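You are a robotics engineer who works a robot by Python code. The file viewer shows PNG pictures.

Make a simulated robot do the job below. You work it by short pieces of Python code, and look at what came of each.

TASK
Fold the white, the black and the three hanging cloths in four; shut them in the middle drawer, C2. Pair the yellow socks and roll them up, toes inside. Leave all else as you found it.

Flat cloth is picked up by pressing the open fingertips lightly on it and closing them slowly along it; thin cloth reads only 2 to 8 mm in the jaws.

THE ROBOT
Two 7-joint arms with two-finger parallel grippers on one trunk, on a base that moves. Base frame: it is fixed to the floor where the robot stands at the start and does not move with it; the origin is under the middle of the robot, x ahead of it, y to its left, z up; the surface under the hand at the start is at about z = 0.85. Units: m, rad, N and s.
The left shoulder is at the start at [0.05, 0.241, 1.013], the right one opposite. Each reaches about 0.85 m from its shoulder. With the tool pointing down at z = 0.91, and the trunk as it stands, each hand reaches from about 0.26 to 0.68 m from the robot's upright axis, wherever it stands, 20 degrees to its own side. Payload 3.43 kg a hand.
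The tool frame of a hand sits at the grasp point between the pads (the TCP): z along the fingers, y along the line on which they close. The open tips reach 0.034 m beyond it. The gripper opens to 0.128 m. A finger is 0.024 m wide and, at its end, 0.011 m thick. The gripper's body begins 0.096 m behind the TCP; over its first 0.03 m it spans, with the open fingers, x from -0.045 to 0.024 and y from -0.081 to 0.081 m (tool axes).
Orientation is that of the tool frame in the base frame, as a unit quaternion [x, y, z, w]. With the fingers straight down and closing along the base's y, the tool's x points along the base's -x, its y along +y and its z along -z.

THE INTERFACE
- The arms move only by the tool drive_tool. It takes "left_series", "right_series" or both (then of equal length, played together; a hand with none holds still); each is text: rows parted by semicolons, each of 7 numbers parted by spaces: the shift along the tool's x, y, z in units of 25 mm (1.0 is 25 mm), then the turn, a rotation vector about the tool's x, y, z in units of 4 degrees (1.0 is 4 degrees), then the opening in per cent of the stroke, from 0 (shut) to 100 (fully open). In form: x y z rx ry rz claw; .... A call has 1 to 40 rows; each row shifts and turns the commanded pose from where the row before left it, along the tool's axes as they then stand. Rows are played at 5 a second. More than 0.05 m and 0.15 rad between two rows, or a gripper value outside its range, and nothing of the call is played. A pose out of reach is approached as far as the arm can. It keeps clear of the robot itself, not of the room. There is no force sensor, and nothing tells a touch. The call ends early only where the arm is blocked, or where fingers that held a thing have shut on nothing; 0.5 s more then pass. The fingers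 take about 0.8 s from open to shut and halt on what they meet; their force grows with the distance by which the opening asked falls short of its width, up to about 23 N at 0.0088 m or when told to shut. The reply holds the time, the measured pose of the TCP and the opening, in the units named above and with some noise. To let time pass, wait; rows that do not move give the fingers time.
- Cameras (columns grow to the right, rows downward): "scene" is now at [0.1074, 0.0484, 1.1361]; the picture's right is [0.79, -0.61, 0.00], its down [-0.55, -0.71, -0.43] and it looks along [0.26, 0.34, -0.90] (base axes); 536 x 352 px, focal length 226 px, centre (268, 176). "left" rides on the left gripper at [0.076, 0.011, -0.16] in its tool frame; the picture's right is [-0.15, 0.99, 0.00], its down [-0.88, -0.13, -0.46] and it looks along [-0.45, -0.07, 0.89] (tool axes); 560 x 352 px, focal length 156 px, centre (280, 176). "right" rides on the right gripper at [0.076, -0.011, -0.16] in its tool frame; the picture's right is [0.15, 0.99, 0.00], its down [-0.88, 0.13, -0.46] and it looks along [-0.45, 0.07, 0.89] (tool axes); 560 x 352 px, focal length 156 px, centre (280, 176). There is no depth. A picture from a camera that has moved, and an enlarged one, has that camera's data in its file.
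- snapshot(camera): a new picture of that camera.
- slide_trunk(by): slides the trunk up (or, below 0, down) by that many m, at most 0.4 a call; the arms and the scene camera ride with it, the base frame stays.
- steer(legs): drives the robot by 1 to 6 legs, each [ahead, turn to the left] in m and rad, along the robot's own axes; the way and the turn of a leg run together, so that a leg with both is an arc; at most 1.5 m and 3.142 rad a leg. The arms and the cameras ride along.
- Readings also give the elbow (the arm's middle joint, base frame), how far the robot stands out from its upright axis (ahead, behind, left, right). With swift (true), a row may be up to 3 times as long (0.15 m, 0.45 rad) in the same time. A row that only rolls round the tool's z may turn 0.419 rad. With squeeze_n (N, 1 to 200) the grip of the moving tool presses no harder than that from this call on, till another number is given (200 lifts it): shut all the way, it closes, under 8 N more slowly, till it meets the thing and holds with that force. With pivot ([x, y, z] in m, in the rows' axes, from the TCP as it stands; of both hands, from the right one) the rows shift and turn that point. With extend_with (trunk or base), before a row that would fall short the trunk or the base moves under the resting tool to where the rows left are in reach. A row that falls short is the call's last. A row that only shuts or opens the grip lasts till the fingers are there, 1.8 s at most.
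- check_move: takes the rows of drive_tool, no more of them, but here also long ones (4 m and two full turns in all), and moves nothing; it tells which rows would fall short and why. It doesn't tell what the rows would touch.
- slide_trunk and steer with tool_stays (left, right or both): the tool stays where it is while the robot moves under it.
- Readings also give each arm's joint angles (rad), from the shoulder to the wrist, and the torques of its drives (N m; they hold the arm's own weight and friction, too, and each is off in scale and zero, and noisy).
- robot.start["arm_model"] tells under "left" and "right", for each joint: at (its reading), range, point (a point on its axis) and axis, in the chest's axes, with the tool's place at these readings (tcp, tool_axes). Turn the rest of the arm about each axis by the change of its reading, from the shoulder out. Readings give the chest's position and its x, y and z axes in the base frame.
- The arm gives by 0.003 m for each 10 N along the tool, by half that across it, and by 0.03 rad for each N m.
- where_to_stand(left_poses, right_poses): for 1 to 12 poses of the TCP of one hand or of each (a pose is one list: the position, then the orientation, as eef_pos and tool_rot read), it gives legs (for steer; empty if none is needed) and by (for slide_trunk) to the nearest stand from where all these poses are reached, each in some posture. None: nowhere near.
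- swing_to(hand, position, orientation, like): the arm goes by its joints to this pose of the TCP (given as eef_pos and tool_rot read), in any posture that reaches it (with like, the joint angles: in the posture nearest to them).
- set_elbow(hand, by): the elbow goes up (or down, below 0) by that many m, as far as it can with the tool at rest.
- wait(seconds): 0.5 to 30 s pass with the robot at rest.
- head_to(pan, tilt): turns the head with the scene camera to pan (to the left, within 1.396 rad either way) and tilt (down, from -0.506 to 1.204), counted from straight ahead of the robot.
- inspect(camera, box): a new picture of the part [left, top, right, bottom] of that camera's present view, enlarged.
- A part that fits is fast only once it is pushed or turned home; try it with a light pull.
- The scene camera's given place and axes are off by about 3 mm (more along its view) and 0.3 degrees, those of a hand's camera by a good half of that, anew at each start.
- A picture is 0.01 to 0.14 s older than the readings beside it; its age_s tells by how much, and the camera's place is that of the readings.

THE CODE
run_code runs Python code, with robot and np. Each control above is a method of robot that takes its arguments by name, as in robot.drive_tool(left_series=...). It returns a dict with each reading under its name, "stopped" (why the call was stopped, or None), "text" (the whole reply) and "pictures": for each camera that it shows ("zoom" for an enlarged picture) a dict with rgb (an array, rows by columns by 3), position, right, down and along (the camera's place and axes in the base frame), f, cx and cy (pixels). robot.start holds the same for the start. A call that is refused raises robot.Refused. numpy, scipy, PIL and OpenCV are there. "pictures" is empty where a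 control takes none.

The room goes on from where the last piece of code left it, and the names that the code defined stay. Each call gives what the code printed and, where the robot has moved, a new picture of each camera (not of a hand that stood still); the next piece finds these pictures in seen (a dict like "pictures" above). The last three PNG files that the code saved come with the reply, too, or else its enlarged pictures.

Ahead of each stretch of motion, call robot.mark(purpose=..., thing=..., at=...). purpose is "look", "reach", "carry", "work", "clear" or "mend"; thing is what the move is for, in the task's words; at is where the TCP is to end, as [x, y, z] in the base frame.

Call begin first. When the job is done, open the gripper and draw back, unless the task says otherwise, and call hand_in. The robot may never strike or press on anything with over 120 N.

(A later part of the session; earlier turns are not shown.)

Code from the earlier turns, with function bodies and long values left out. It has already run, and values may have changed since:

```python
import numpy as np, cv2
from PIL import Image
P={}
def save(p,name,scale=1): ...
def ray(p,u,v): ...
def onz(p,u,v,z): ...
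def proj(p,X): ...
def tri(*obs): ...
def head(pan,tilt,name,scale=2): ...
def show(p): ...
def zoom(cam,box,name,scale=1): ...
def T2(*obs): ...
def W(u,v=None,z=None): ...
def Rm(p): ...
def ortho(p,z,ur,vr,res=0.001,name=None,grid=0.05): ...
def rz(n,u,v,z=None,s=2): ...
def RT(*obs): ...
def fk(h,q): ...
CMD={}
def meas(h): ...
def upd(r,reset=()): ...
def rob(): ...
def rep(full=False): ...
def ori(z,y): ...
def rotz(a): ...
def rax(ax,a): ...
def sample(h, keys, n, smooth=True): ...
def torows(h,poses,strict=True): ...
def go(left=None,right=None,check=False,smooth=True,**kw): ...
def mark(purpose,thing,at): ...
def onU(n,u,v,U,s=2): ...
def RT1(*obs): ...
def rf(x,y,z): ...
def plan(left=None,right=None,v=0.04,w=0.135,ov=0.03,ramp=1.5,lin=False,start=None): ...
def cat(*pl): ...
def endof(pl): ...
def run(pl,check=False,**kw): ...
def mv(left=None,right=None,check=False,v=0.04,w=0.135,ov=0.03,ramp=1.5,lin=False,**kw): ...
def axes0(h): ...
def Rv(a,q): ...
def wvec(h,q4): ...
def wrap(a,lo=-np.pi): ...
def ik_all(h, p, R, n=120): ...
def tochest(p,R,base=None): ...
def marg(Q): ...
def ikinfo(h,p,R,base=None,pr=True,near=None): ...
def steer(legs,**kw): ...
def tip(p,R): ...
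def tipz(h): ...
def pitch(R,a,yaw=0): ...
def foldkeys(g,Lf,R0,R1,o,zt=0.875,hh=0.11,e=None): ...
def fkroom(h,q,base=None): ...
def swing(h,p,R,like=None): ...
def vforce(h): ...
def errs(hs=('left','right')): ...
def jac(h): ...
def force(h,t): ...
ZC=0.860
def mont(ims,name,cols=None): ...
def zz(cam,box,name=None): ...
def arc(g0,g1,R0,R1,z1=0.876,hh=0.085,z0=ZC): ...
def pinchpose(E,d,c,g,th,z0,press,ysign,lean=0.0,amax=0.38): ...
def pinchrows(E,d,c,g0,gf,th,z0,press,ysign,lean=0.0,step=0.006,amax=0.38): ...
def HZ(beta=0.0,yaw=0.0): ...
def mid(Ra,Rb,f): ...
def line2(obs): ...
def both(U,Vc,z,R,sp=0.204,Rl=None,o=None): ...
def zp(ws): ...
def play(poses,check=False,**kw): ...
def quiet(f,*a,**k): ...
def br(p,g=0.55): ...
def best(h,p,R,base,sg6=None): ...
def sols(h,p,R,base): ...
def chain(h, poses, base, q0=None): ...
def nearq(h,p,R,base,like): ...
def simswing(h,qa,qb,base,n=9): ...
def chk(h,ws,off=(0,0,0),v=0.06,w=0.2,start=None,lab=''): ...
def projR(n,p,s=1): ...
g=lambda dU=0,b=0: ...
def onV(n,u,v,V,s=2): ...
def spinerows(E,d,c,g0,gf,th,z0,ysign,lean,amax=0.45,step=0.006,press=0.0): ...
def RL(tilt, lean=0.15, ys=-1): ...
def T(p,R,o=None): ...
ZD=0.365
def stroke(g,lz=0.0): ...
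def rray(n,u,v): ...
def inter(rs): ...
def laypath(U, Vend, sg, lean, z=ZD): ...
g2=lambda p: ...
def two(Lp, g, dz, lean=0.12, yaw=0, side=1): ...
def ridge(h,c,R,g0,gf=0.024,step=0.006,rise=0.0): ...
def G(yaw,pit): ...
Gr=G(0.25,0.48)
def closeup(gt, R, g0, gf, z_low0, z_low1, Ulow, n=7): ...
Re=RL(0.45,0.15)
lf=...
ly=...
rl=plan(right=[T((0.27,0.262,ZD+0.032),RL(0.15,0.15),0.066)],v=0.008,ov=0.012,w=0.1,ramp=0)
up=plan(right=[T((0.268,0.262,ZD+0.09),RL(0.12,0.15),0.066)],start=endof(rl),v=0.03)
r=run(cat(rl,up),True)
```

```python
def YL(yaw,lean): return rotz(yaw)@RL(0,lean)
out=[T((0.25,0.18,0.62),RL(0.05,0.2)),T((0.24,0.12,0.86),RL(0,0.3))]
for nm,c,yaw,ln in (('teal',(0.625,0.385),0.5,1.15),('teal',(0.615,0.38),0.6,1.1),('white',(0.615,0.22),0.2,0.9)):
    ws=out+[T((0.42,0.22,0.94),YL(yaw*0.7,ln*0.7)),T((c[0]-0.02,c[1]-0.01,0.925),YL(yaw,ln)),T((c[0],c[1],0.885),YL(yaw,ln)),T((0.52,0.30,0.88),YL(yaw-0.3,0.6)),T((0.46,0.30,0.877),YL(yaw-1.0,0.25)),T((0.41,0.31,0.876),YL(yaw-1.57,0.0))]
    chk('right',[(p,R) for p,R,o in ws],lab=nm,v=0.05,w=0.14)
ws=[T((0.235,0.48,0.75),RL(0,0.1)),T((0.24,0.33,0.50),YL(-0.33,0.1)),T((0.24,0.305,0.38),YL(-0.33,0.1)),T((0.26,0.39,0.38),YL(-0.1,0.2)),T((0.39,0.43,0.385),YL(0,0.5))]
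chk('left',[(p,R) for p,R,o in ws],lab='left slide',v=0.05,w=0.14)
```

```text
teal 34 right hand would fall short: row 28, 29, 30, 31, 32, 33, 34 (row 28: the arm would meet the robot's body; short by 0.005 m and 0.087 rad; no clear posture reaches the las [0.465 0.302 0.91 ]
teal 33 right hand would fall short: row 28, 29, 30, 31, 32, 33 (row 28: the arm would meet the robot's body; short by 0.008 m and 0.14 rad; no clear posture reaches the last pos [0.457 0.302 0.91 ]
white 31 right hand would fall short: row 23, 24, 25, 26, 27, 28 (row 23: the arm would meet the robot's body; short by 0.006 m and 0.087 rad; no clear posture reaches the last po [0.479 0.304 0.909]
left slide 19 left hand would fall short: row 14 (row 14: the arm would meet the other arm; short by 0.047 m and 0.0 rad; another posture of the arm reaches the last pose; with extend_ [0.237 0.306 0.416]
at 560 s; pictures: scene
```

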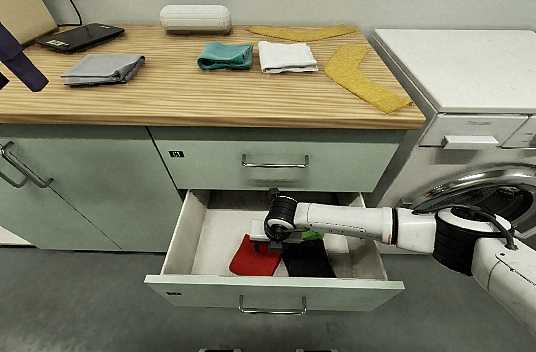

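```python
def RB(yaw,lean): return rotz(yaw)@RL(0,lean,ys=1)
Rl0=CMD['left'][1]
lw=[T((0.255,0.55,0.88),rotz(1.3)@RL(0,0.0),0.045),T((0.27,0.44,0.70),RB(-0.7,0.0),0.045),T((0.285,0.32,0.48),RB(-0.33,-0.03),0.045)]
rw=[T((0.245,0.17,0.60),RL(0.05,0.18),0.066),T((0.23,0.04,0.80),RL(0,0.15),0.066),T((0.235,-0.03,0.93),RL(0,0.1),0.066)]
pl=plan(left=lw,right=rw,v=0.045,w=0.145)
run(pl,True)
sl=[T((0.287,0.295,0.38),RB(-0.33,-0.03)),T((0.295,0.39,0.38),RB(-0.05,0.0)),T((0.42,0.425,0.383),RB(0,0.4)),T((0.41,0.425,0.43),RB(0,0.4)),T((0.29,0.43,0.55),RB(0,0.1)),T((0.27,0.44,0.80),RB(0,0.1)),T((0.36,0.42,0.96),RB(0,0.4)),T((0.60,0.39,0.93),RB(0.1,0.85)),T((0.625,0.39,0.885),RB(0.1,0.85)),T((0.47,0.39,0.88),RB(0.0,0.3)),T((0.41,0.36,0.877),RB(-1.47,0.0))]
# free space test only: the right hand is kept away by the same plan
p2=plan(left=sl,right=[rw[-1]]*len(sl),start=endof(pl),v=0.07,w=0.25)
run(cat({h:pl[h][::2] for h in pl},p2),True)
```

```text
24 rows: every row is in reach
41 rows: every row is in reach
at 560 s; pictures: scene
```

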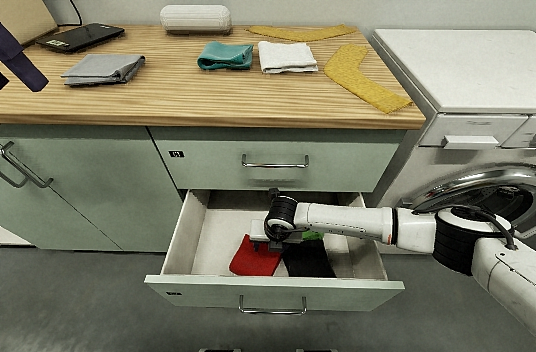

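```python
lw=[T((0.255,0.55,0.88),rotz(1.3)@RL(0,0.0),0.045),T((0.265,0.44,0.70),RB(-0.7,0.0),0.045),T((0.28,0.305,0.44),RB(-0.33,0.02),0.045)]
pl=plan(left=lw,right=rw,v=0.045,w=0.145)
r=run(pl,True)
if 'every row' in r['text']:
    mark('reach','red cloth',(0.282,0.295,0.414)); run(pl); rep()
    a=zz('scene',(185,190,330,290),'z1'); d=zz('left',(170,60,400,220),'z2'); mont([br(a),br(d)],'m',2)
```

```text
25 rows: every row is in reach
t 565.1 stopped None robot(U,V,hd) [-0.1739  0.2509  0.024 ] chest z 0.9877 out [0.5, 0.28, 0.33, 0.56]
  left p [0.277  0.3047 0.4738] err mm [-2.4 -0.5 -0.2] rot err [-0.005  0.002 -0.001] gap 0.0454 elbow [0.162 0.518 0.894]
     q [1.297, 0.112, -2.147, 1.203, 1.491, -0.901, 0.848] tau [11.93, -0.43, 4.48, 0.06, -0.19, 0.17, -0.01]
  right p [ 0.2326 -0.0305  0.9626] err mm [ 1.  -0.5 -1.2] rot err [ 0.001 -0.001  0.001] gap 0.0664 elbow [ 0.037 -0.243  1.072]
     q [2.066, 1.04, -1.482, 1.874, -1.237, 1.915, 0.925] tau [10.21, -6.15, 8.84, -1.0, -0.11, 0.08, -0.06]
at 565 s; pictures: scene, right, left, m.png
```

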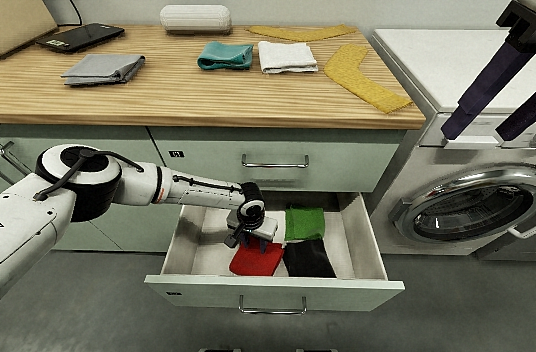

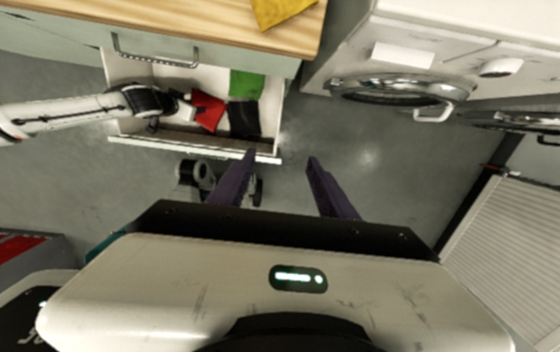

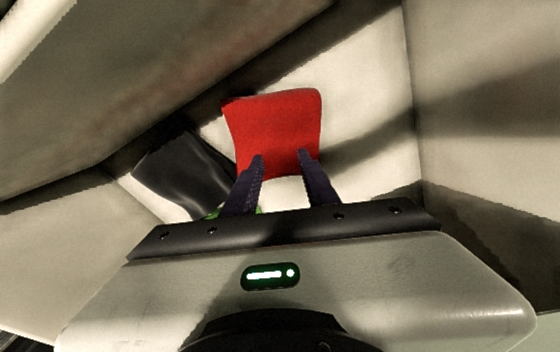

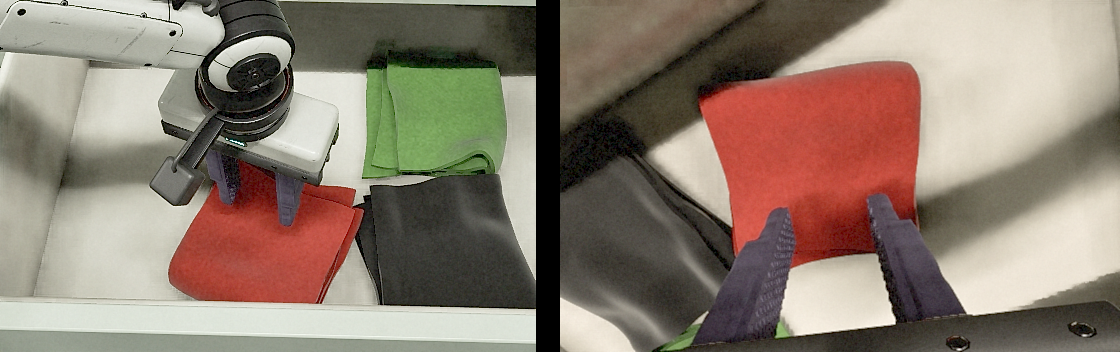

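```python
dn=plan(left=[T((0.282,0.295,0.380),RB(-0.33,0.02),0.045)],v=0.018)
sl=plan(left=[T((0.30,0.385,0.380),RB(-0.08,0.08),0.045),T((0.43,0.423,0.384),RB(0,0.42),0.045)],start=endof(dn),v=0.017)
up=plan(left=[T((0.424,0.423,0.425),RB(0,0.42),0.045),T((0.30,0.43,0.55),RB(0,0.12),0.04)],start=endof(sl),v=0.035)
r=run(cat(dn,sl,up),True)
if 'every row' in r['text']:
    mark('work','red cloth: slide to the back of drawer C2',(0.416,0.423,0.415)); run(dn); errs(['left']); run(sl); errs(['left'])
    mark('clear','red cloth',(0.30,0.43,0.58)); run(up)
    a=zz('scene',(185,190,340,290),'z1'); d=zz('right',(130,50,280,150),'z2'); mont([br(a),br(d)],'m',2)
```

```text
28 rows: every row is in reach
   left tip [0.2801 0.2952 0.3809] err [-1.8  0.3  0.9] rot [-0.003  0.003 -0.001] gap 0.0454 tau [10.02, -2.46, 3.46, 0.14, -0.22, 0.64, -0.01]
   left tip [0.4282 0.4224 0.3845] err [-1.8 -0.6  0.6] rot [ 0.002  0.002 -0.005] gap 0.0454 tau [11.39, -0.6, 2.86, -1.42, -0.51, 0.49, -0.01]
!!NOTE: ['stopped in row 4 (left hand): the arm was blocked; the commanded pose is now the measured one'] stopped in row 4 (left hand): the arm was blocked; the commanded pose is now the measured one
Traceback (most recent call last):
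  File "code213", line 7, in <module>
    mark('clear','red cloth',(0.30,0.43,0.58)); run(up)
                                                ~~~^^^^
  File "code17", line 40, in run
    r=play({h:ps[b[i]:b[i+1]] for h,ps in pl.items()},**kw)
  File "code64", line 14, in play
    raise RuntimeError('call ended early')
RuntimeError: call ended early
at 571 s; pictures: scene, left
```

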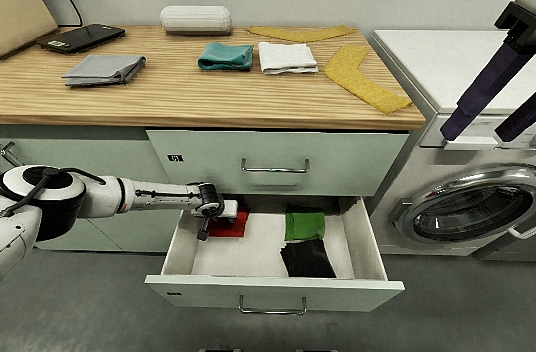

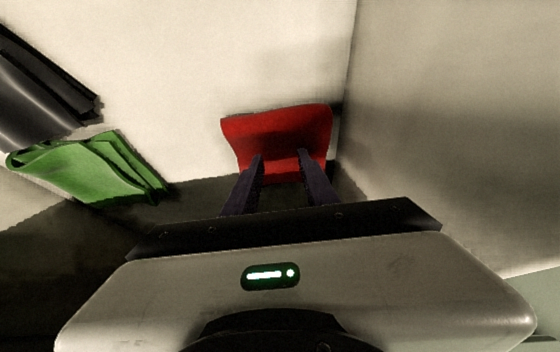

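```python
rep(); errs(['left'])
p,R=meas('left'); print('box far corners',[np.round(p+R@np.array([-0.045,0,-b]),3) for b in (0.096,0.126,0.14)])
a=zz('scene',(140,120,290,250),'z1'); d=zz('right',(70,20,220,120),'z2'); mont([br(a),br(d)],'m',2)
P['s']=robot.snapshot(camera='scene')['pictures']['scene']; save(P['s'],'s',2)
```

```text
t 570.9 stopped stopped in row 4 (left hand): the arm was blocked; the commanded pose is now the measured one robot(U,V,hd) [-0.1739  0.251   0.024 ] chest z 0.9889 out [0.59, 0.28, 0.39, 0.56]
  left p [0.3822 0.4232 0.4462] err mm [0. 0. 0.] rot err [0. 0. 0.] gap 0.0452 elbow [0.144 0.574 0.873]
     q [1.211, 0.298, -2.14, 1.068, 1.119, -0.644, 1.176] tau [11.72, 0.48, 4.03, -0.48, -0.24, 0.24, -0.08]
  right p [ 0.2327 -0.0301  0.9624] err mm [ 1.1 -0.1 -1.4] rot err [0.001 0.001 0.003] gap 0.0664 elbow [ 0.038 -0.244  1.073]
     q [2.063, 1.04, -1.482, 1.876, -1.239, 1.913, 0.925] tau [10.34, -4.96, 8.84, -1.77, -0.13, 0.09, -0.22]
   left tip [0.3936 0.4233 0.4142] err [0. 0. 0.] rot [0. 0. 0.] gap 0.0452 tau [11.72, 0.48, 4.03, -0.48, -0.24, 0.24, -0.08]
box far corners [array([0.392, 0.422, 0.552]), array([0.382, 0.422, 0.58 ]), array([0.378, 0.422, 0.593])]
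at 571 s; pictures: m.png, s.png
```

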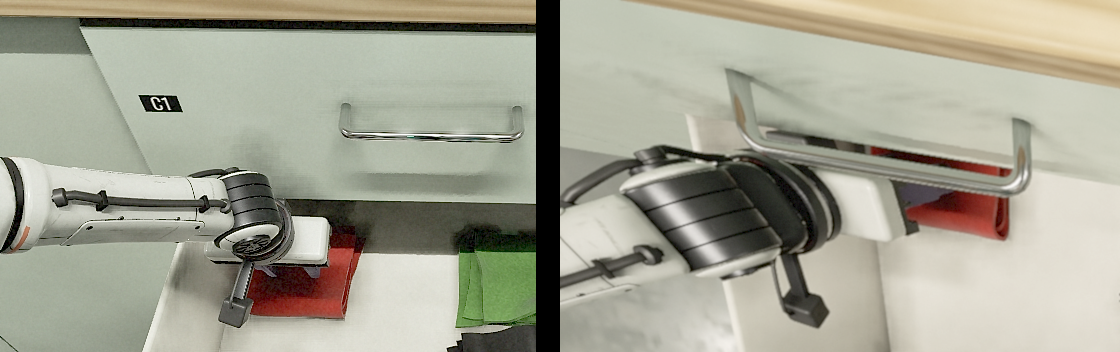

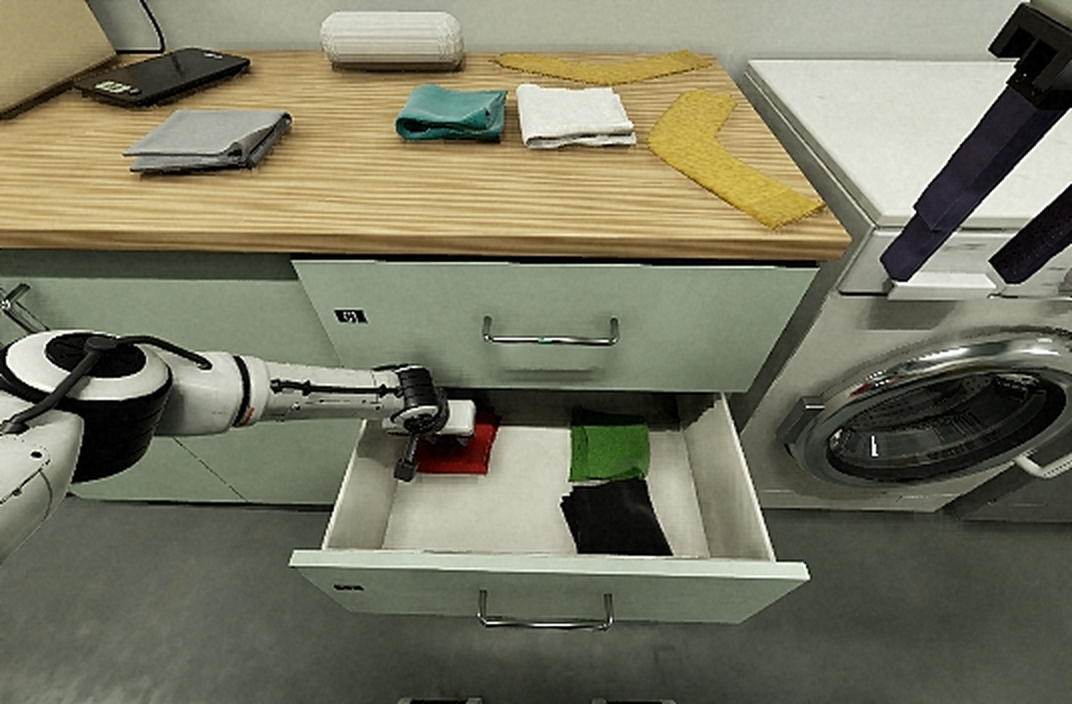

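```python
t0=tipz('left'); R0=CMD['left'][1]
p1=plan(left=[T(t0+[0.002,0,-0.009],R0,0.045)],v=0.008,ramp=0)
p2=plan(left=[T(t0+[-0.085,0,-0.008],R0,0.045)],start=endof(p1),v=0.018)
r=run(cat(p1,p2),True)
if 'every row' in r['text']:
    mark('mend','drawer C1: free the hand and shut it again',(0.37,0.43,0.70)); run(cat(p1,p2)); errs(['left'])
    P['s']=robot.snapshot(camera='scene')['pictures']['scene']
    a=zz('scene',(140,120,410,290),'z1'); save(a,'z1',2)
```

```text
9 rows: every row is in reach
   left tip [0.3084 0.4232 0.4051] err [ 0.1 -0.1 -1. ] rot [-0.001  0.008 -0.   ] gap 0.0452 tau [10.26, 0.07, 4.08, 0.87, -0.27, 0.05, -0.09]
at 573 s; pictures: scene, left, z1.png
```

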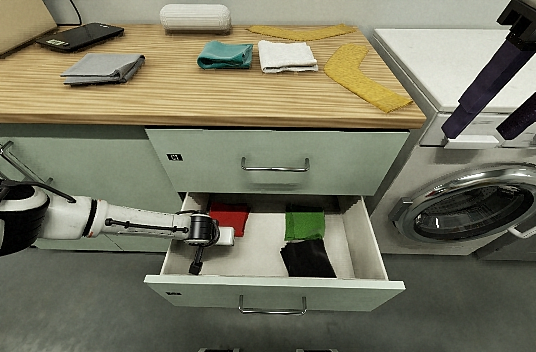

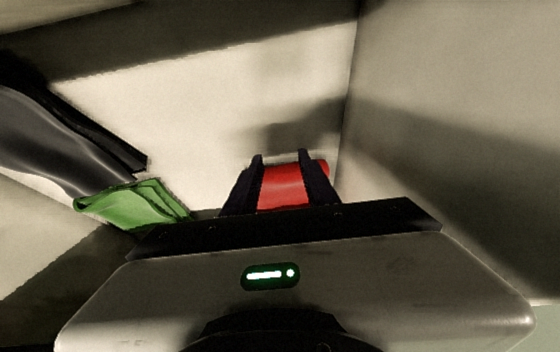

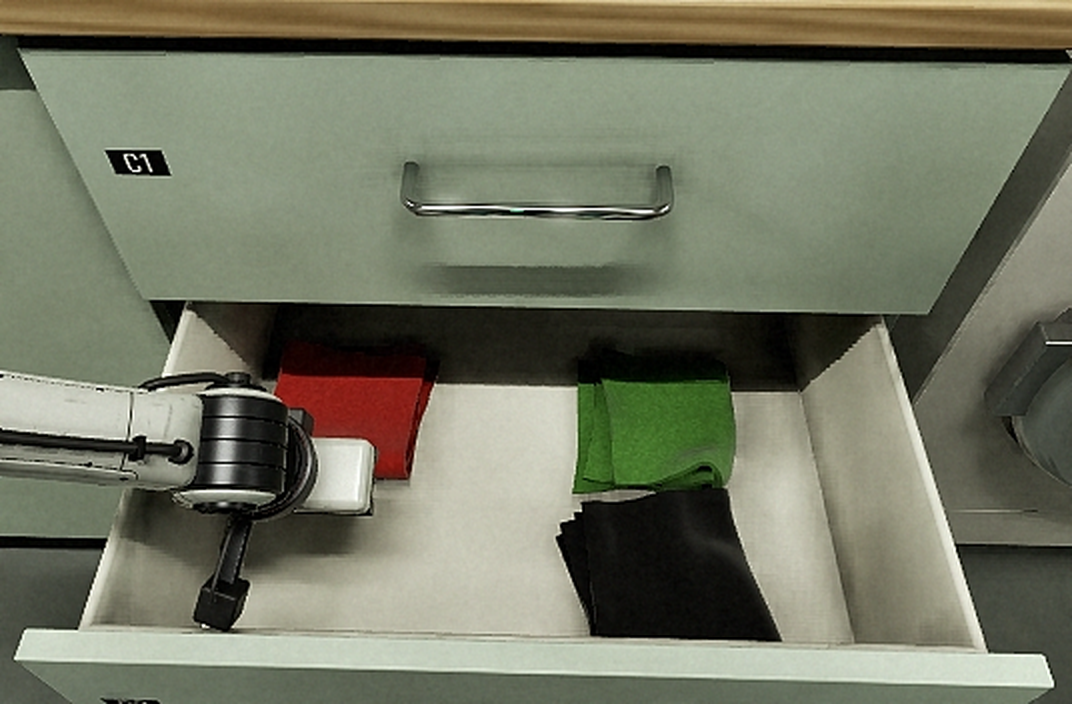

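```python
print('C1 bottom corners',np.round(rz('z1',150,299,0.581),3),np.round(rz('z1',927,313,0.581),3))
Rp_=RB(0,0.8)
p1=plan(left=[T((0.305,0.423,0.47),RB(0,0.22),0.04),T((0.305,0.425,0.60),RB(0,0.45),0.03),T((0.345,0.425,0.685),Rp_,0.025)],v=0.04)
p2=plan(left=[T((0.395,0.425,0.685),Rp_,0.025)],start=endof(p1),v=0.008)
r=run(cat(p1,p2),True)
if 'every row' in r['text']:
    run(cat(p1,p2)); errs(['left'])
    a=zz('scene',(140,120,410,290),'z1'); save(a,'z1',2)
```

```text
C1 bottom corners [0.384 0.538 0.581] [ 0.384 -0.054  0.581]
17 rows: every row is in reach
   left tip [0.3875 0.4243 0.6832] err [-7.2 -1.  -1.5] rot [0.007 0.014 0.004] gap 0.0258 tau [12.41, -0.38, 7.97, -5.37, -3.8, 0.39, -0.14]
at 577 s; pictures: scene, left, z1.png
```

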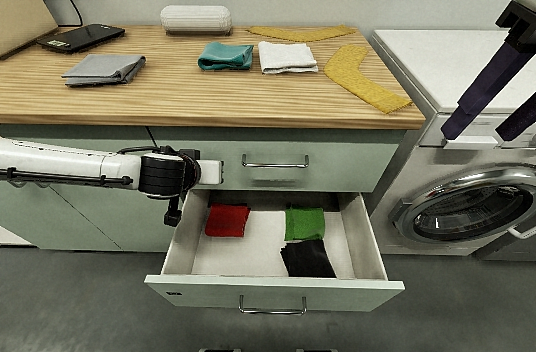

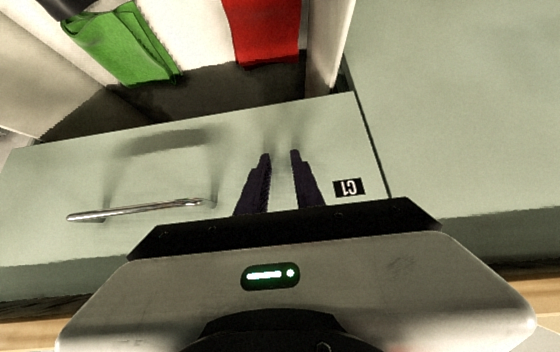

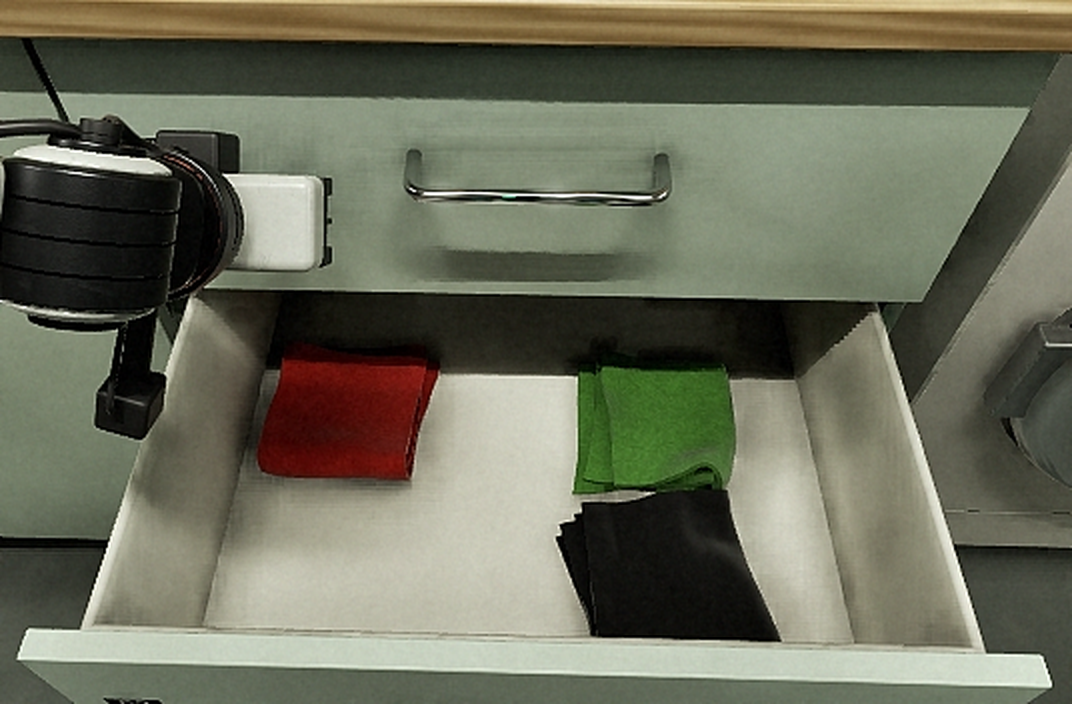

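```python
def PR(u,v,yaw,lean,h=0.016,o=0.04): return T((u,v,ZC+h+0.012*abs(np.sin(lean))),RB(yaw,lean),o)
ws=[T((0.33,0.42,0.71),Rp_,0.03),T((0.315,0.38,0.89),RB(-0.1,0.7),0.035),T((0.46,0.30,0.945),RB(-0.25,0.85),0.04),PR(0.615,0.228,-0.35,0.95,0.05)]
pl=plan(left=ws,v=0.045)
dn=plan(left=[PR(0.625,0.225,-0.35,0.95)],start=endof(pl),v=0.015)
dr=plan(left=[PR(0.47,0.25,-0.45,0.5),PR(0.425,0.29,-1.05,0.25),PR(0.412,0.345,-2.0,0.0)],start=endof(dn),v=0.018,w=0.11)
r=run(cat(pl,dn,dr),True)
if 'every row' in r['text']:
    mark('reach','white cloth',ws[-1][0]); run(cat(pl,dn)); errs(['left'])
    a=zz('scene',(200,20,350,120),'z1'); d=zz('left',(170,60,400,220),'z2'); mont([a['rgb'],d['rgb']],'m',2)
```

```text
44 rows: every row is in reach
   left tip [0.6263 0.224  0.8836] err [ 1.4 -1.1 -2. ] rot [0.001 0.003 0.002] gap 0.0384 tau [13.98, 1.0, 3.92, -0.72, -0.48, 0.87, -0.01]
at 581 s; pictures: scene, left, m.png
```

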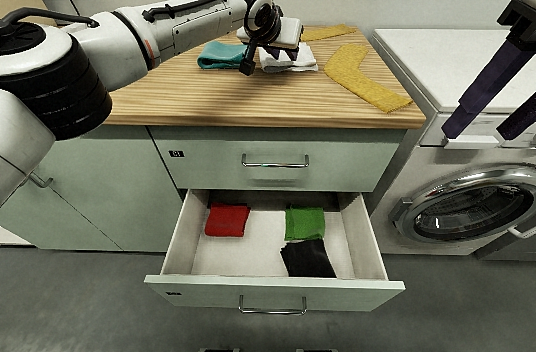

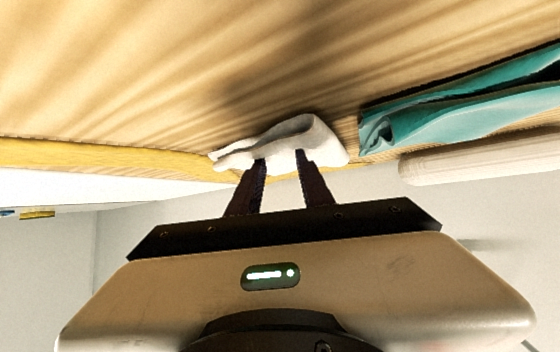

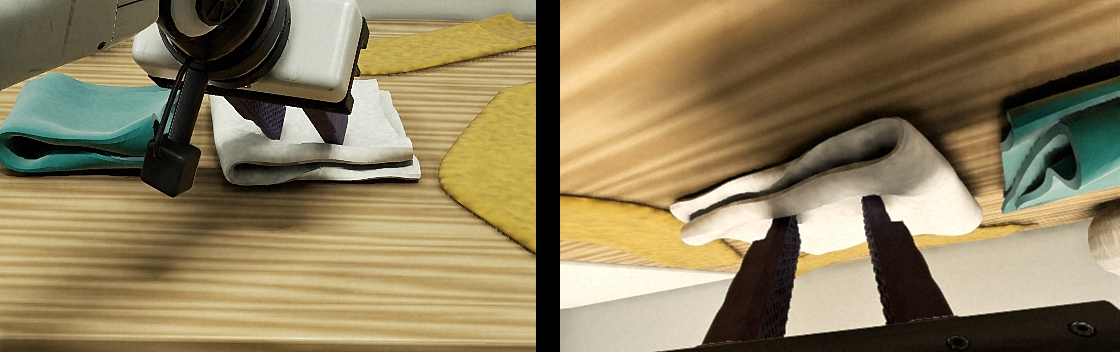

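```python
hh=0.0135
d0=plan(left=[PR(0.622,0.225,-0.35,0.95,hh)],v=0.01,ramp=0)
dr=plan(left=[PR(0.47,0.25,-0.45,0.5,hh),PR(0.425,0.29,-1.05,0.25,hh),PR(0.412,0.345,-2.0,0.0,hh)],start=endof(d0),v=0.018,w=0.11)
mark('work','white cloth: slide to the counter edge',(0.412,0.345,0.908))
al=cat(d0,dr); n=len(al['left']); k=[i for i,(p,R,o) in enumerate(al['left']) if (p+0.034*R[:,2])[0]<0.47][0]
run({'left':al['left'][:k]}); errs(['left'])
a=zz('scene',(200,30,370,140),'z1'); d=zz('left',(150,40,410,220),'z2'); mont([a['rgb'],d['rgb']],'m',2)
```

```text
left tip [0.4887 0.2427 0.8791] err [ 0.9 -0.8 -1.3] rot [-0.002 -0.003  0.   ] gap 0.0384 tau [11.73, -0.08, 4.99, -1.27, 0.23, -0.26, -0.08]
at 583 s; pictures: scene, left, m.png
```

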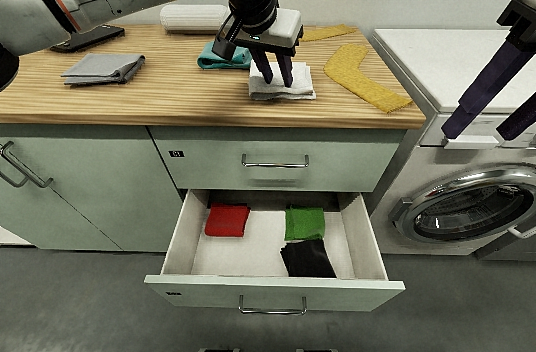

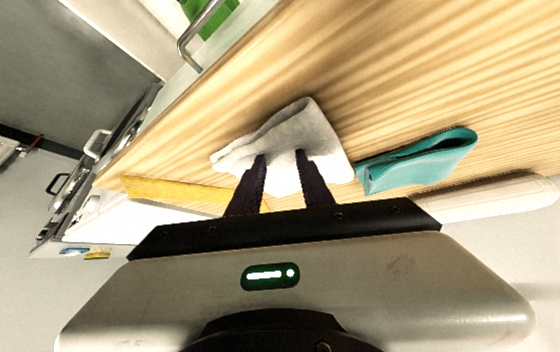

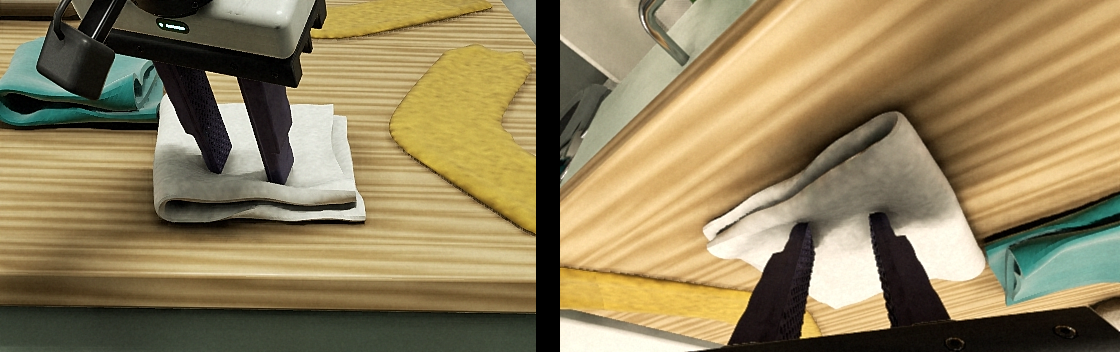

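```python
run({'left':al['left'][k:]}); errs(['left'])
a=zz('scene',(180,45,320,145),'z1'); d=zz('left',(150,40,410,220),'z2'); mont([a['rgb'],d['rgb']],'m',2)
ortho('z1',ZC+0.008,(0.30,0.55),(0.18,0.46),0.0005,'o1')
```

```text
left tip [0.4123 0.3429 0.874 ] err [ 0.5 -2.2  0.5] rot [ 0.004  0.006 -0.   ] gap 0.0384 tau [12.06, 1.36, 2.39, -1.28, -0.57, -0.49, -0.1]
at 587 s; pictures: scene, left, m.png, o1.png
```

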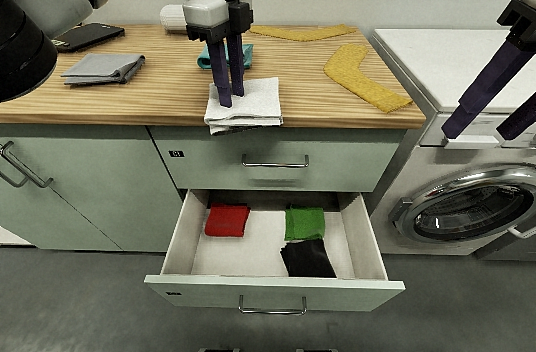

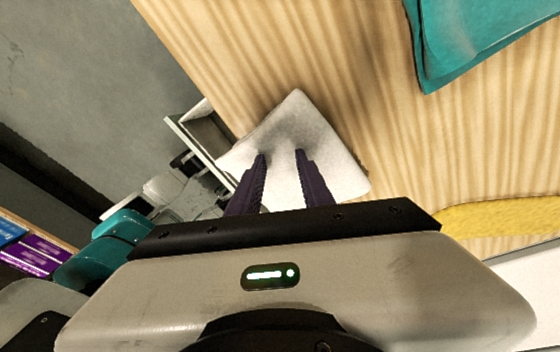

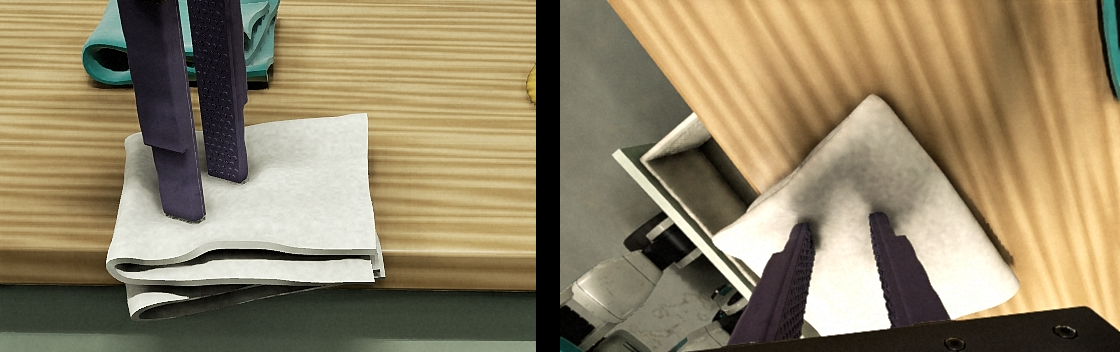

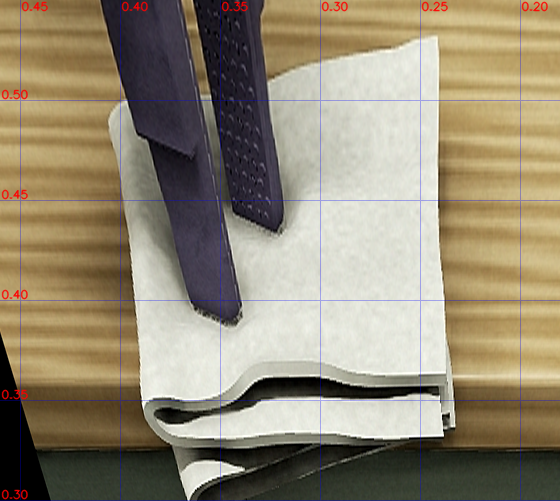

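```python
mv(left=[PR(0.400,0.345,-2.15,0.0,hh)],v=0.008,w=0.07)
R0=CMD['right'][1]; Gr=G(0.25,0.48)
upw=[T((0.402,0.348,0.915),RB(-2.1,0.0),0.04),T((0.39,0.46,0.96),RB(-1.5,0.1),0.04),T((0.38,0.55,0.97),RB(-0.9,0.2),0.04),T((0.38,0.59,0.97),RB(-0.4,0.3),0.04)]
rw=[T((0.24,-0.01,0.925),mid(R0,Gr,0.05),0.066),T((0.265,0.11,0.89),mid(R0,Gr,0.3),0.07),T((0.285,0.22,0.858),mid(R0,Gr,0.7),0.08),T((0.30,0.275,0.85),Gr,0.09)]
pl=plan(left=upw,right=rw,v=0.045)
r=run(pl,True)
if 'every row' in r['text']:
    mark('reach','white cloth',(0.34,0.285,0.875)); run(pl); rep()
    a=zz('scene',(185,65,305,150),'z1'); d=zz('right',(190,60,390,220),'z2'); mont([a['rgb'],d['rgb']],'m',2)
```

```text
16 rows: every row is in reach
t 591.7 stopped None robot(U,V,hd) [-0.1739  0.2509  0.024 ] chest z 0.9867 out [0.59, 0.28, 0.52, 0.38]
  left p [0.3724 0.5926 1.001 ] err mm [ 1.6 -1.3 -1.5] rot err [ 0.007  0.    -0.003] gap 0.0384 elbow [0.058 0.714 1.091]
     q [2.058, 0.84, -1.555, 1.253, 1.759, -1.731, 0.033] tau [10.13, -3.48, 5.72, -1.47, -0.02, 0.42, -0.07]
  right p [0.2712 0.2661 0.8645] err mm [ 0.5 -1.4 -1.2] rot err [ 0.005 -0.001  0.001] gap 0.0896 elbow [ 0.171 -0.061  0.906]
     q [1.288, 0.319, -1.407, 2.328, -2.85, 1.827, 3.009] tau [12.01, -1.59, 8.92, 2.83, -1.02, -0.1, -0.16]
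at 592 s; pictures: scene, right, left, m.png
```

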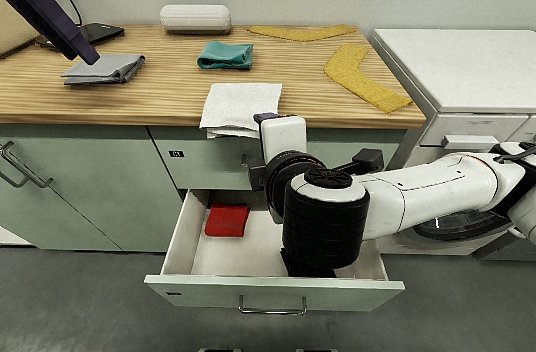

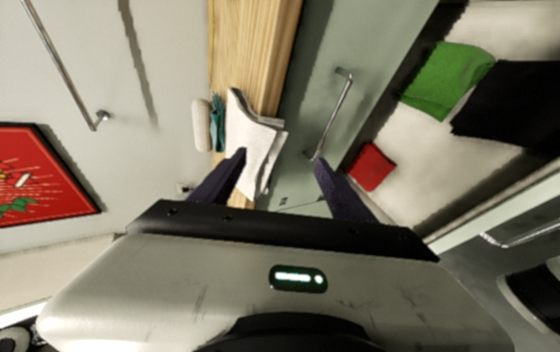

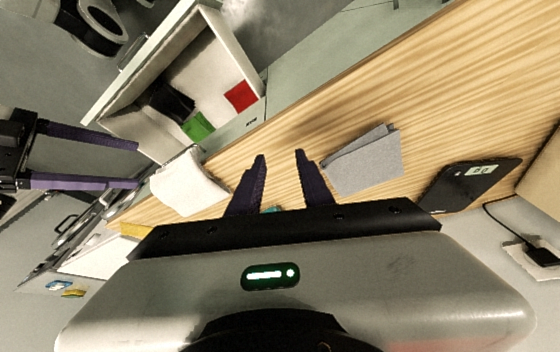

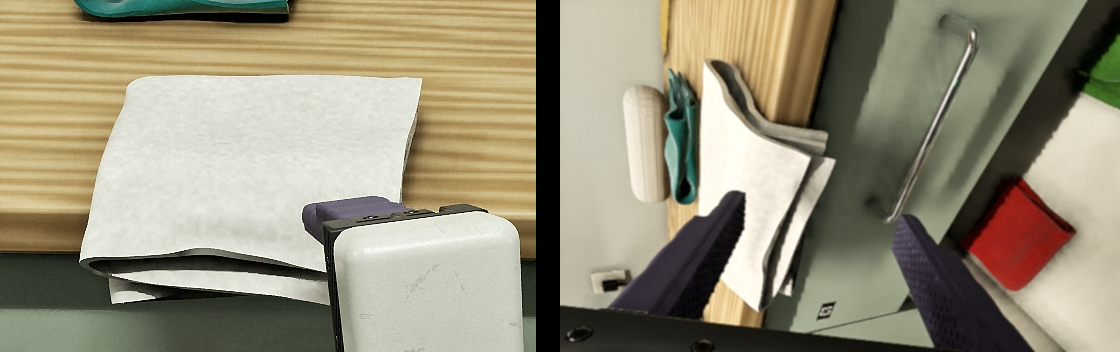

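```python
e=zz('left',(120,130,240,220),'z3'); save(e,'z3',1)
for nm,u,v in (('L1',252,155),('L2',276,160),('L3',268,132),('L4',266,143)):
    print(nm,[np.round(onV('z2',u,v,V,1),3) for V in (0.235,0.243,0.25)])
print('edge at U',[np.round(onU('z2',u,v,0.335,1),3) for u,v in((258,205),(246,240))])
```

```text
L1 [array([0.312, 0.235, 0.857]), array([0.328, 0.243, 0.848]), array([0.341, 0.25 , 0.84 ])]
L2 [array([0.307, 0.235, 0.845]), array([0.323, 0.243, 0.834]), array([0.336, 0.25 , 0.825])]
L3 [array([0.344, 0.235, 0.832]), array([0.363, 0.243, 0.82 ]), array([0.38, 0.25, 0.81])]
L4 [array([0.328, 0.235, 0.841]), array([0.345, 0.243, 0.83 ]), array([0.36 , 0.25 , 0.821])]
edge at U [array([0.335, 0.285, 0.829]), array([0.335, 0.317, 0.83 ])]
at 592 s; pictures: z3.png
```

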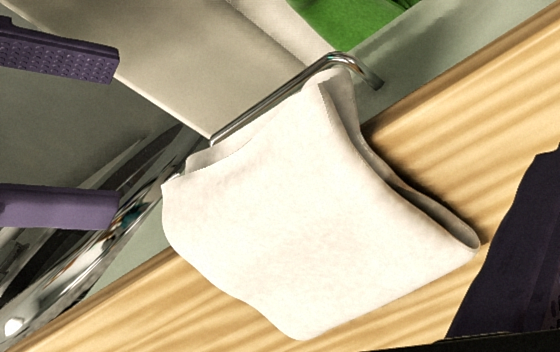

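```python
gt=np.array((0.375,0.292,0.844)); low0=gt+Gr[:,1]*0.10/2; print(low0)
ap=plan(right=[T((0.33,0.281,0.844),Gr,0.10),T(gt,Gr,0.10)],v=0.018)
c_=closeup(gt-[0,0.003,0],Gr,0.10,0.018,low0[2],0.858,0.364,7); cl={'right':c_+[(c_[-1][0],Gr,0.0)]}
r=run(cat(ap,cl),True)
if 'every row' in r['text']:
    run(cat(ap,cl)); errs(['right'])
    d=zz('right',(200,70,380,210),'z2'); e=zz('left',(120,130,240,220),'z3'); mont([d['rgb'],e['rgb']],'m',2)
```

```text
[0.3526 0.2863 0.7997]
14 rows: every row is in reach
   right tip [0.3684 0.2897 0.8656] err [ 0.3 -0.5 -0.6] rot [ 0.004 -0.006  0.004] gap 0.0148 tau [12.37, -1.56, 8.98, 2.95, -0.68, 0.0, -0.08]
at 595 s; pictures: scene, right, m.png
```

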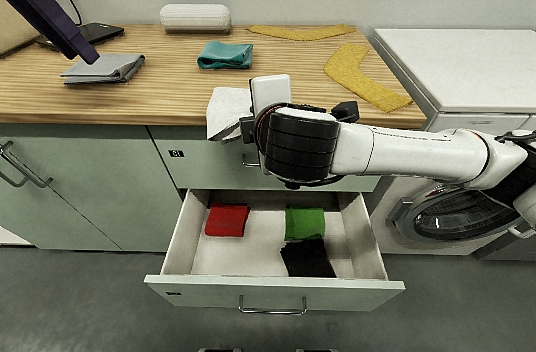

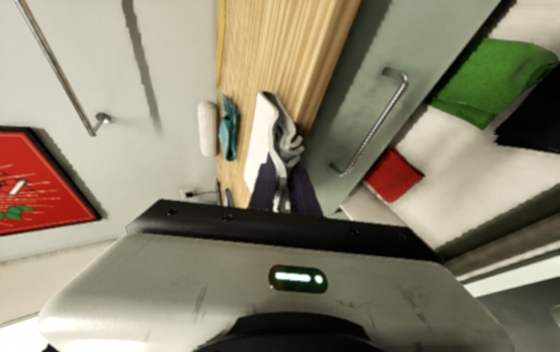

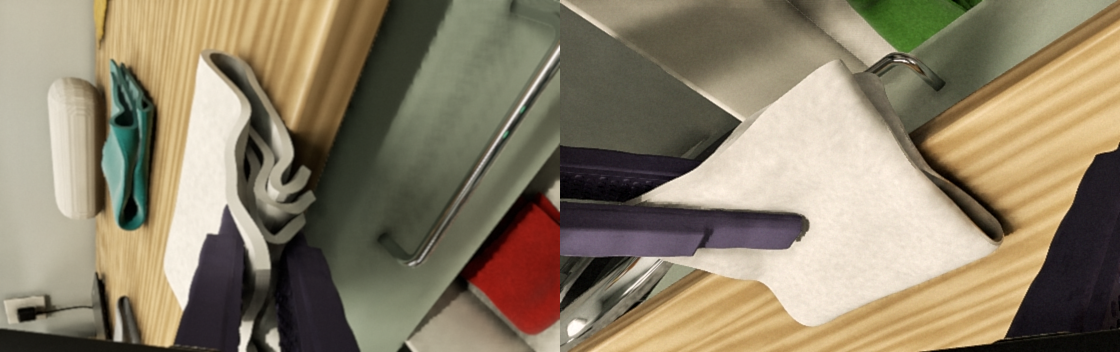

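```python
d=zz('right',(245,120,335,200),'z2'); Image.fromarray(br(d)).resize((1120,704),Image.BICUBIC).save('a.png')
```

```text
at 595 s; pictures: a.png
```

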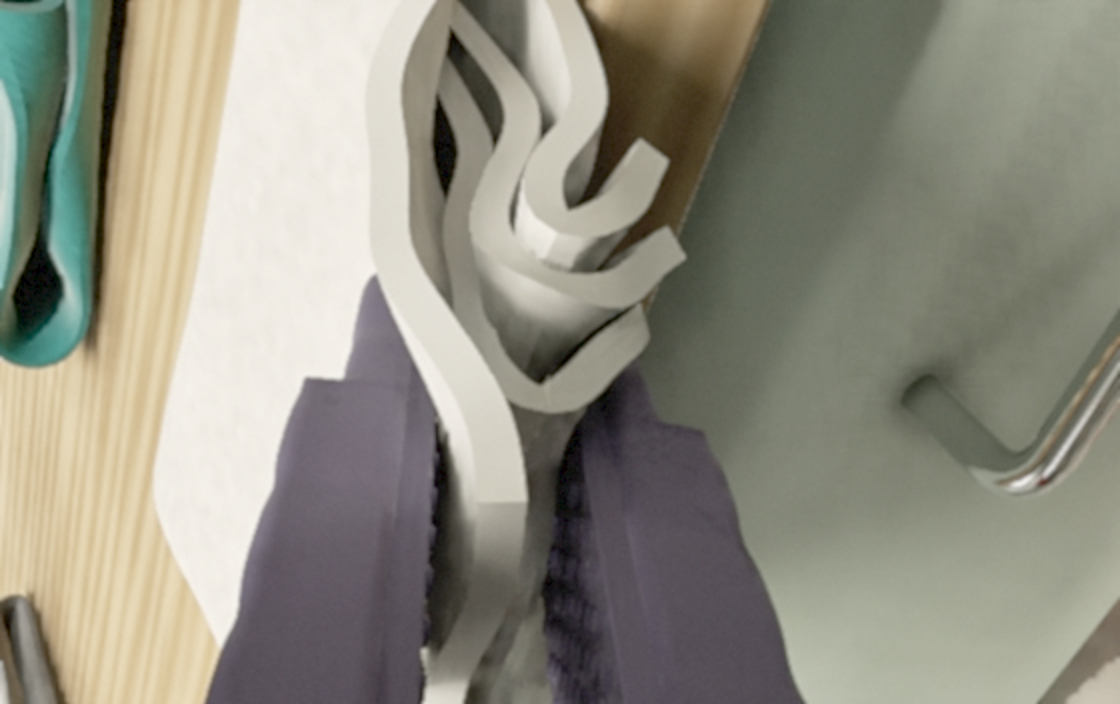

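```python
def lowpose(u,z,g_,V=0.289,R=None):
    R=Gr if R is None else R
    return T(np.array([u,V,z])-R[:,1]*g_/2,R,g_)
op={'right':[lowpose(0.362,0.852,0.03),lowpose(0.358,0.84,0.05),lowpose(0.356,0.825,0.07),lowpose(0.358,0.81,0.09),lowpose(0.364,0.80,0.10),lowpose(0.368,0.80,0.10)]}
r=run(op,True)
if 'every row' in r['text']:
    mark('mend','white cloth: grip its edges straight',(0.33,0.28,0.88)); run(op); errs(['right'])
    d=zz('right',(220,85,350,200),'z2'); e=zz('left',(120,130,240,220),'z3'); mont([br(d),e['rgb']],'m',2)
```

```text
6 rows: every row is in reach
   right tip [0.3913 0.2938 0.8429] err [ 0.9 -0.8 -1.5] rot [-0.003 -0.002 -0.001] gap 0.0996 tau [13.19, -2.65, 10.52, 3.09, -1.03, -0.25, -0.21]
at 597 s; pictures: scene, right, m.png
```

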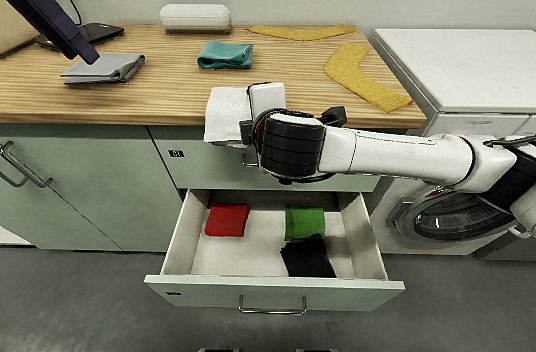

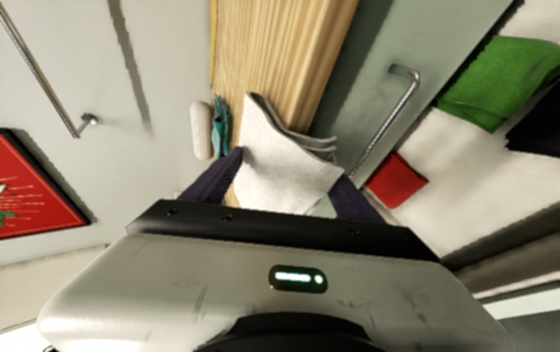

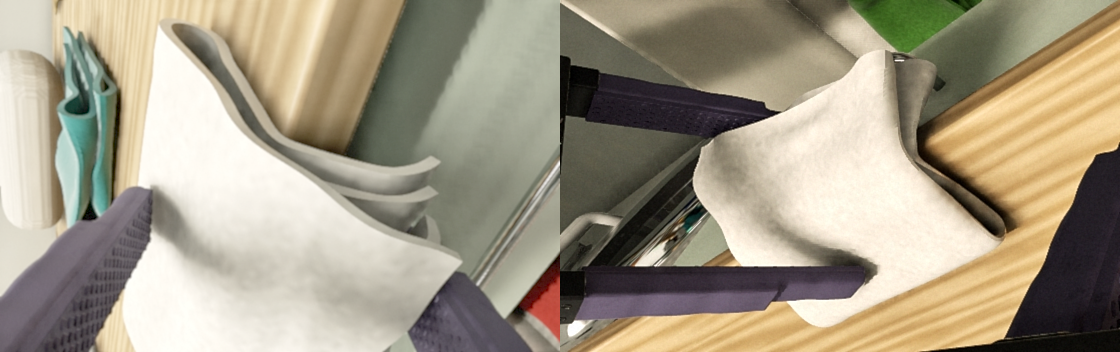

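```python
e2=zz('left',(135,135,215,195),'z4'); Image.fromarray(e2['rgb']).resize((1120,704),Image.BICUBIC).save('a.png')
for nm,u,v in (('L1',462,255),('L2',432,217),('L3',435,190),('L4',437,160)):
    print(nm,[np.round(onV('z2',u,v,V,1),3) for V in (0.23,0.24,0.25)])
print(P['z3']['position'],Rm(P['z3']['position']),Rm(P['z2']['position']))
```

```text
L1 [array([0.302, 0.23 , 0.852]), array([0.312, 0.24 , 0.835]), array([0.322, 0.25 , 0.817])]
L2 [array([0.316, 0.23 , 0.849]), array([0.329, 0.24 , 0.831]), array([0.342, 0.25 , 0.813])]
L3 [array([0.328, 0.23 , 0.837]), array([0.343, 0.24 , 0.817]), array([0.358, 0.25 , 0.797])]
L4 [array([0.344, 0.23 , 0.822]), array([0.363, 0.24 , 0.799]), array([0.381, 0.25 , 0.775])]
[0.0603 0.6992 1.132 ] [0.2675 0.6488 1.132 ] [0.2493 0.1787 0.9412]
at 597 s; pictures: a.png
```

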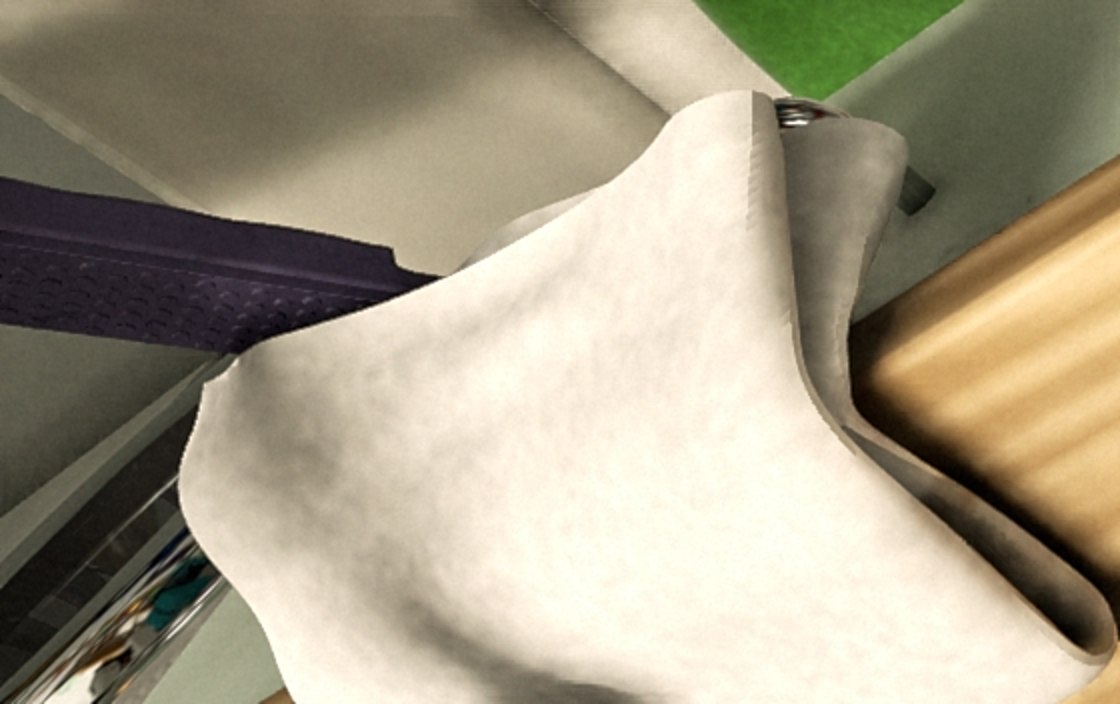

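```python
X,e_=RT1(('z2',462,255,1),('z4',203,383,2)); print(X,e_)
for nm,u,v in (('L2',432,217),('L3',435,190),('L4',437,160)): print(nm,np.round(onV('z2',u,v,X[1]-0.004,1),3))
print('upper tip',projR('z2',tipz('right')-CMD['right'][1][:,1]*0.05),'lower tip',projR('z2',tipz('right')+CMD['right'][1][:,1]*0.05))
```

```text
[0.3178 0.2459 0.8243] [0. 0.]
L2 [0.331 0.242 0.827]
L3 [0.346 0.242 0.813]
L4 [0.366 0.242 0.794]
upper tip [146.3 218. ] lower tip [375.4 250.6]
at 597 s; pictures: none, as the robot has not moved
```

```python
sw={'right':[lowpose(0.368,0.79,0.112),lowpose(0.372,0.783,0.12),lowpose(0.381,0.783,0.12),lowpose(0.388,0.785,0.12),lowpose(0.386,0.791,0.118),
 lowpose(0.377,0.795,0.112),lowpose(0.368,0.80,0.106),lowpose(0.359,0.807,0.098),lowpose(0.351,0.816,0.088),lowpose(0.345,0.827,0.076),lowpose(0.342,0.838,0.064),lowpose(0.342,0.838,0.064)]}
r=run(sw,True)
if 'every row' in r['text']:
    run(sw); errs(['right'])
    d=zz('right',(220,85,350,200),'z2'); e=zz('left',(120,130,240,220),'z3'); mont([br(d),e['rgb']],'m',2)
```

```text
12 rows: every row is in reach
   right tip [0.3561 0.2922 0.8645] err [-0.2 -0.5 -1.9] rot [-0.005 -0.001  0.005] gap 0.0638 tau [13.86, -3.14, 10.31, 2.61, -0.94, 0.06, -0.08]
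at 600 s; pictures: scene, right, m.png
```

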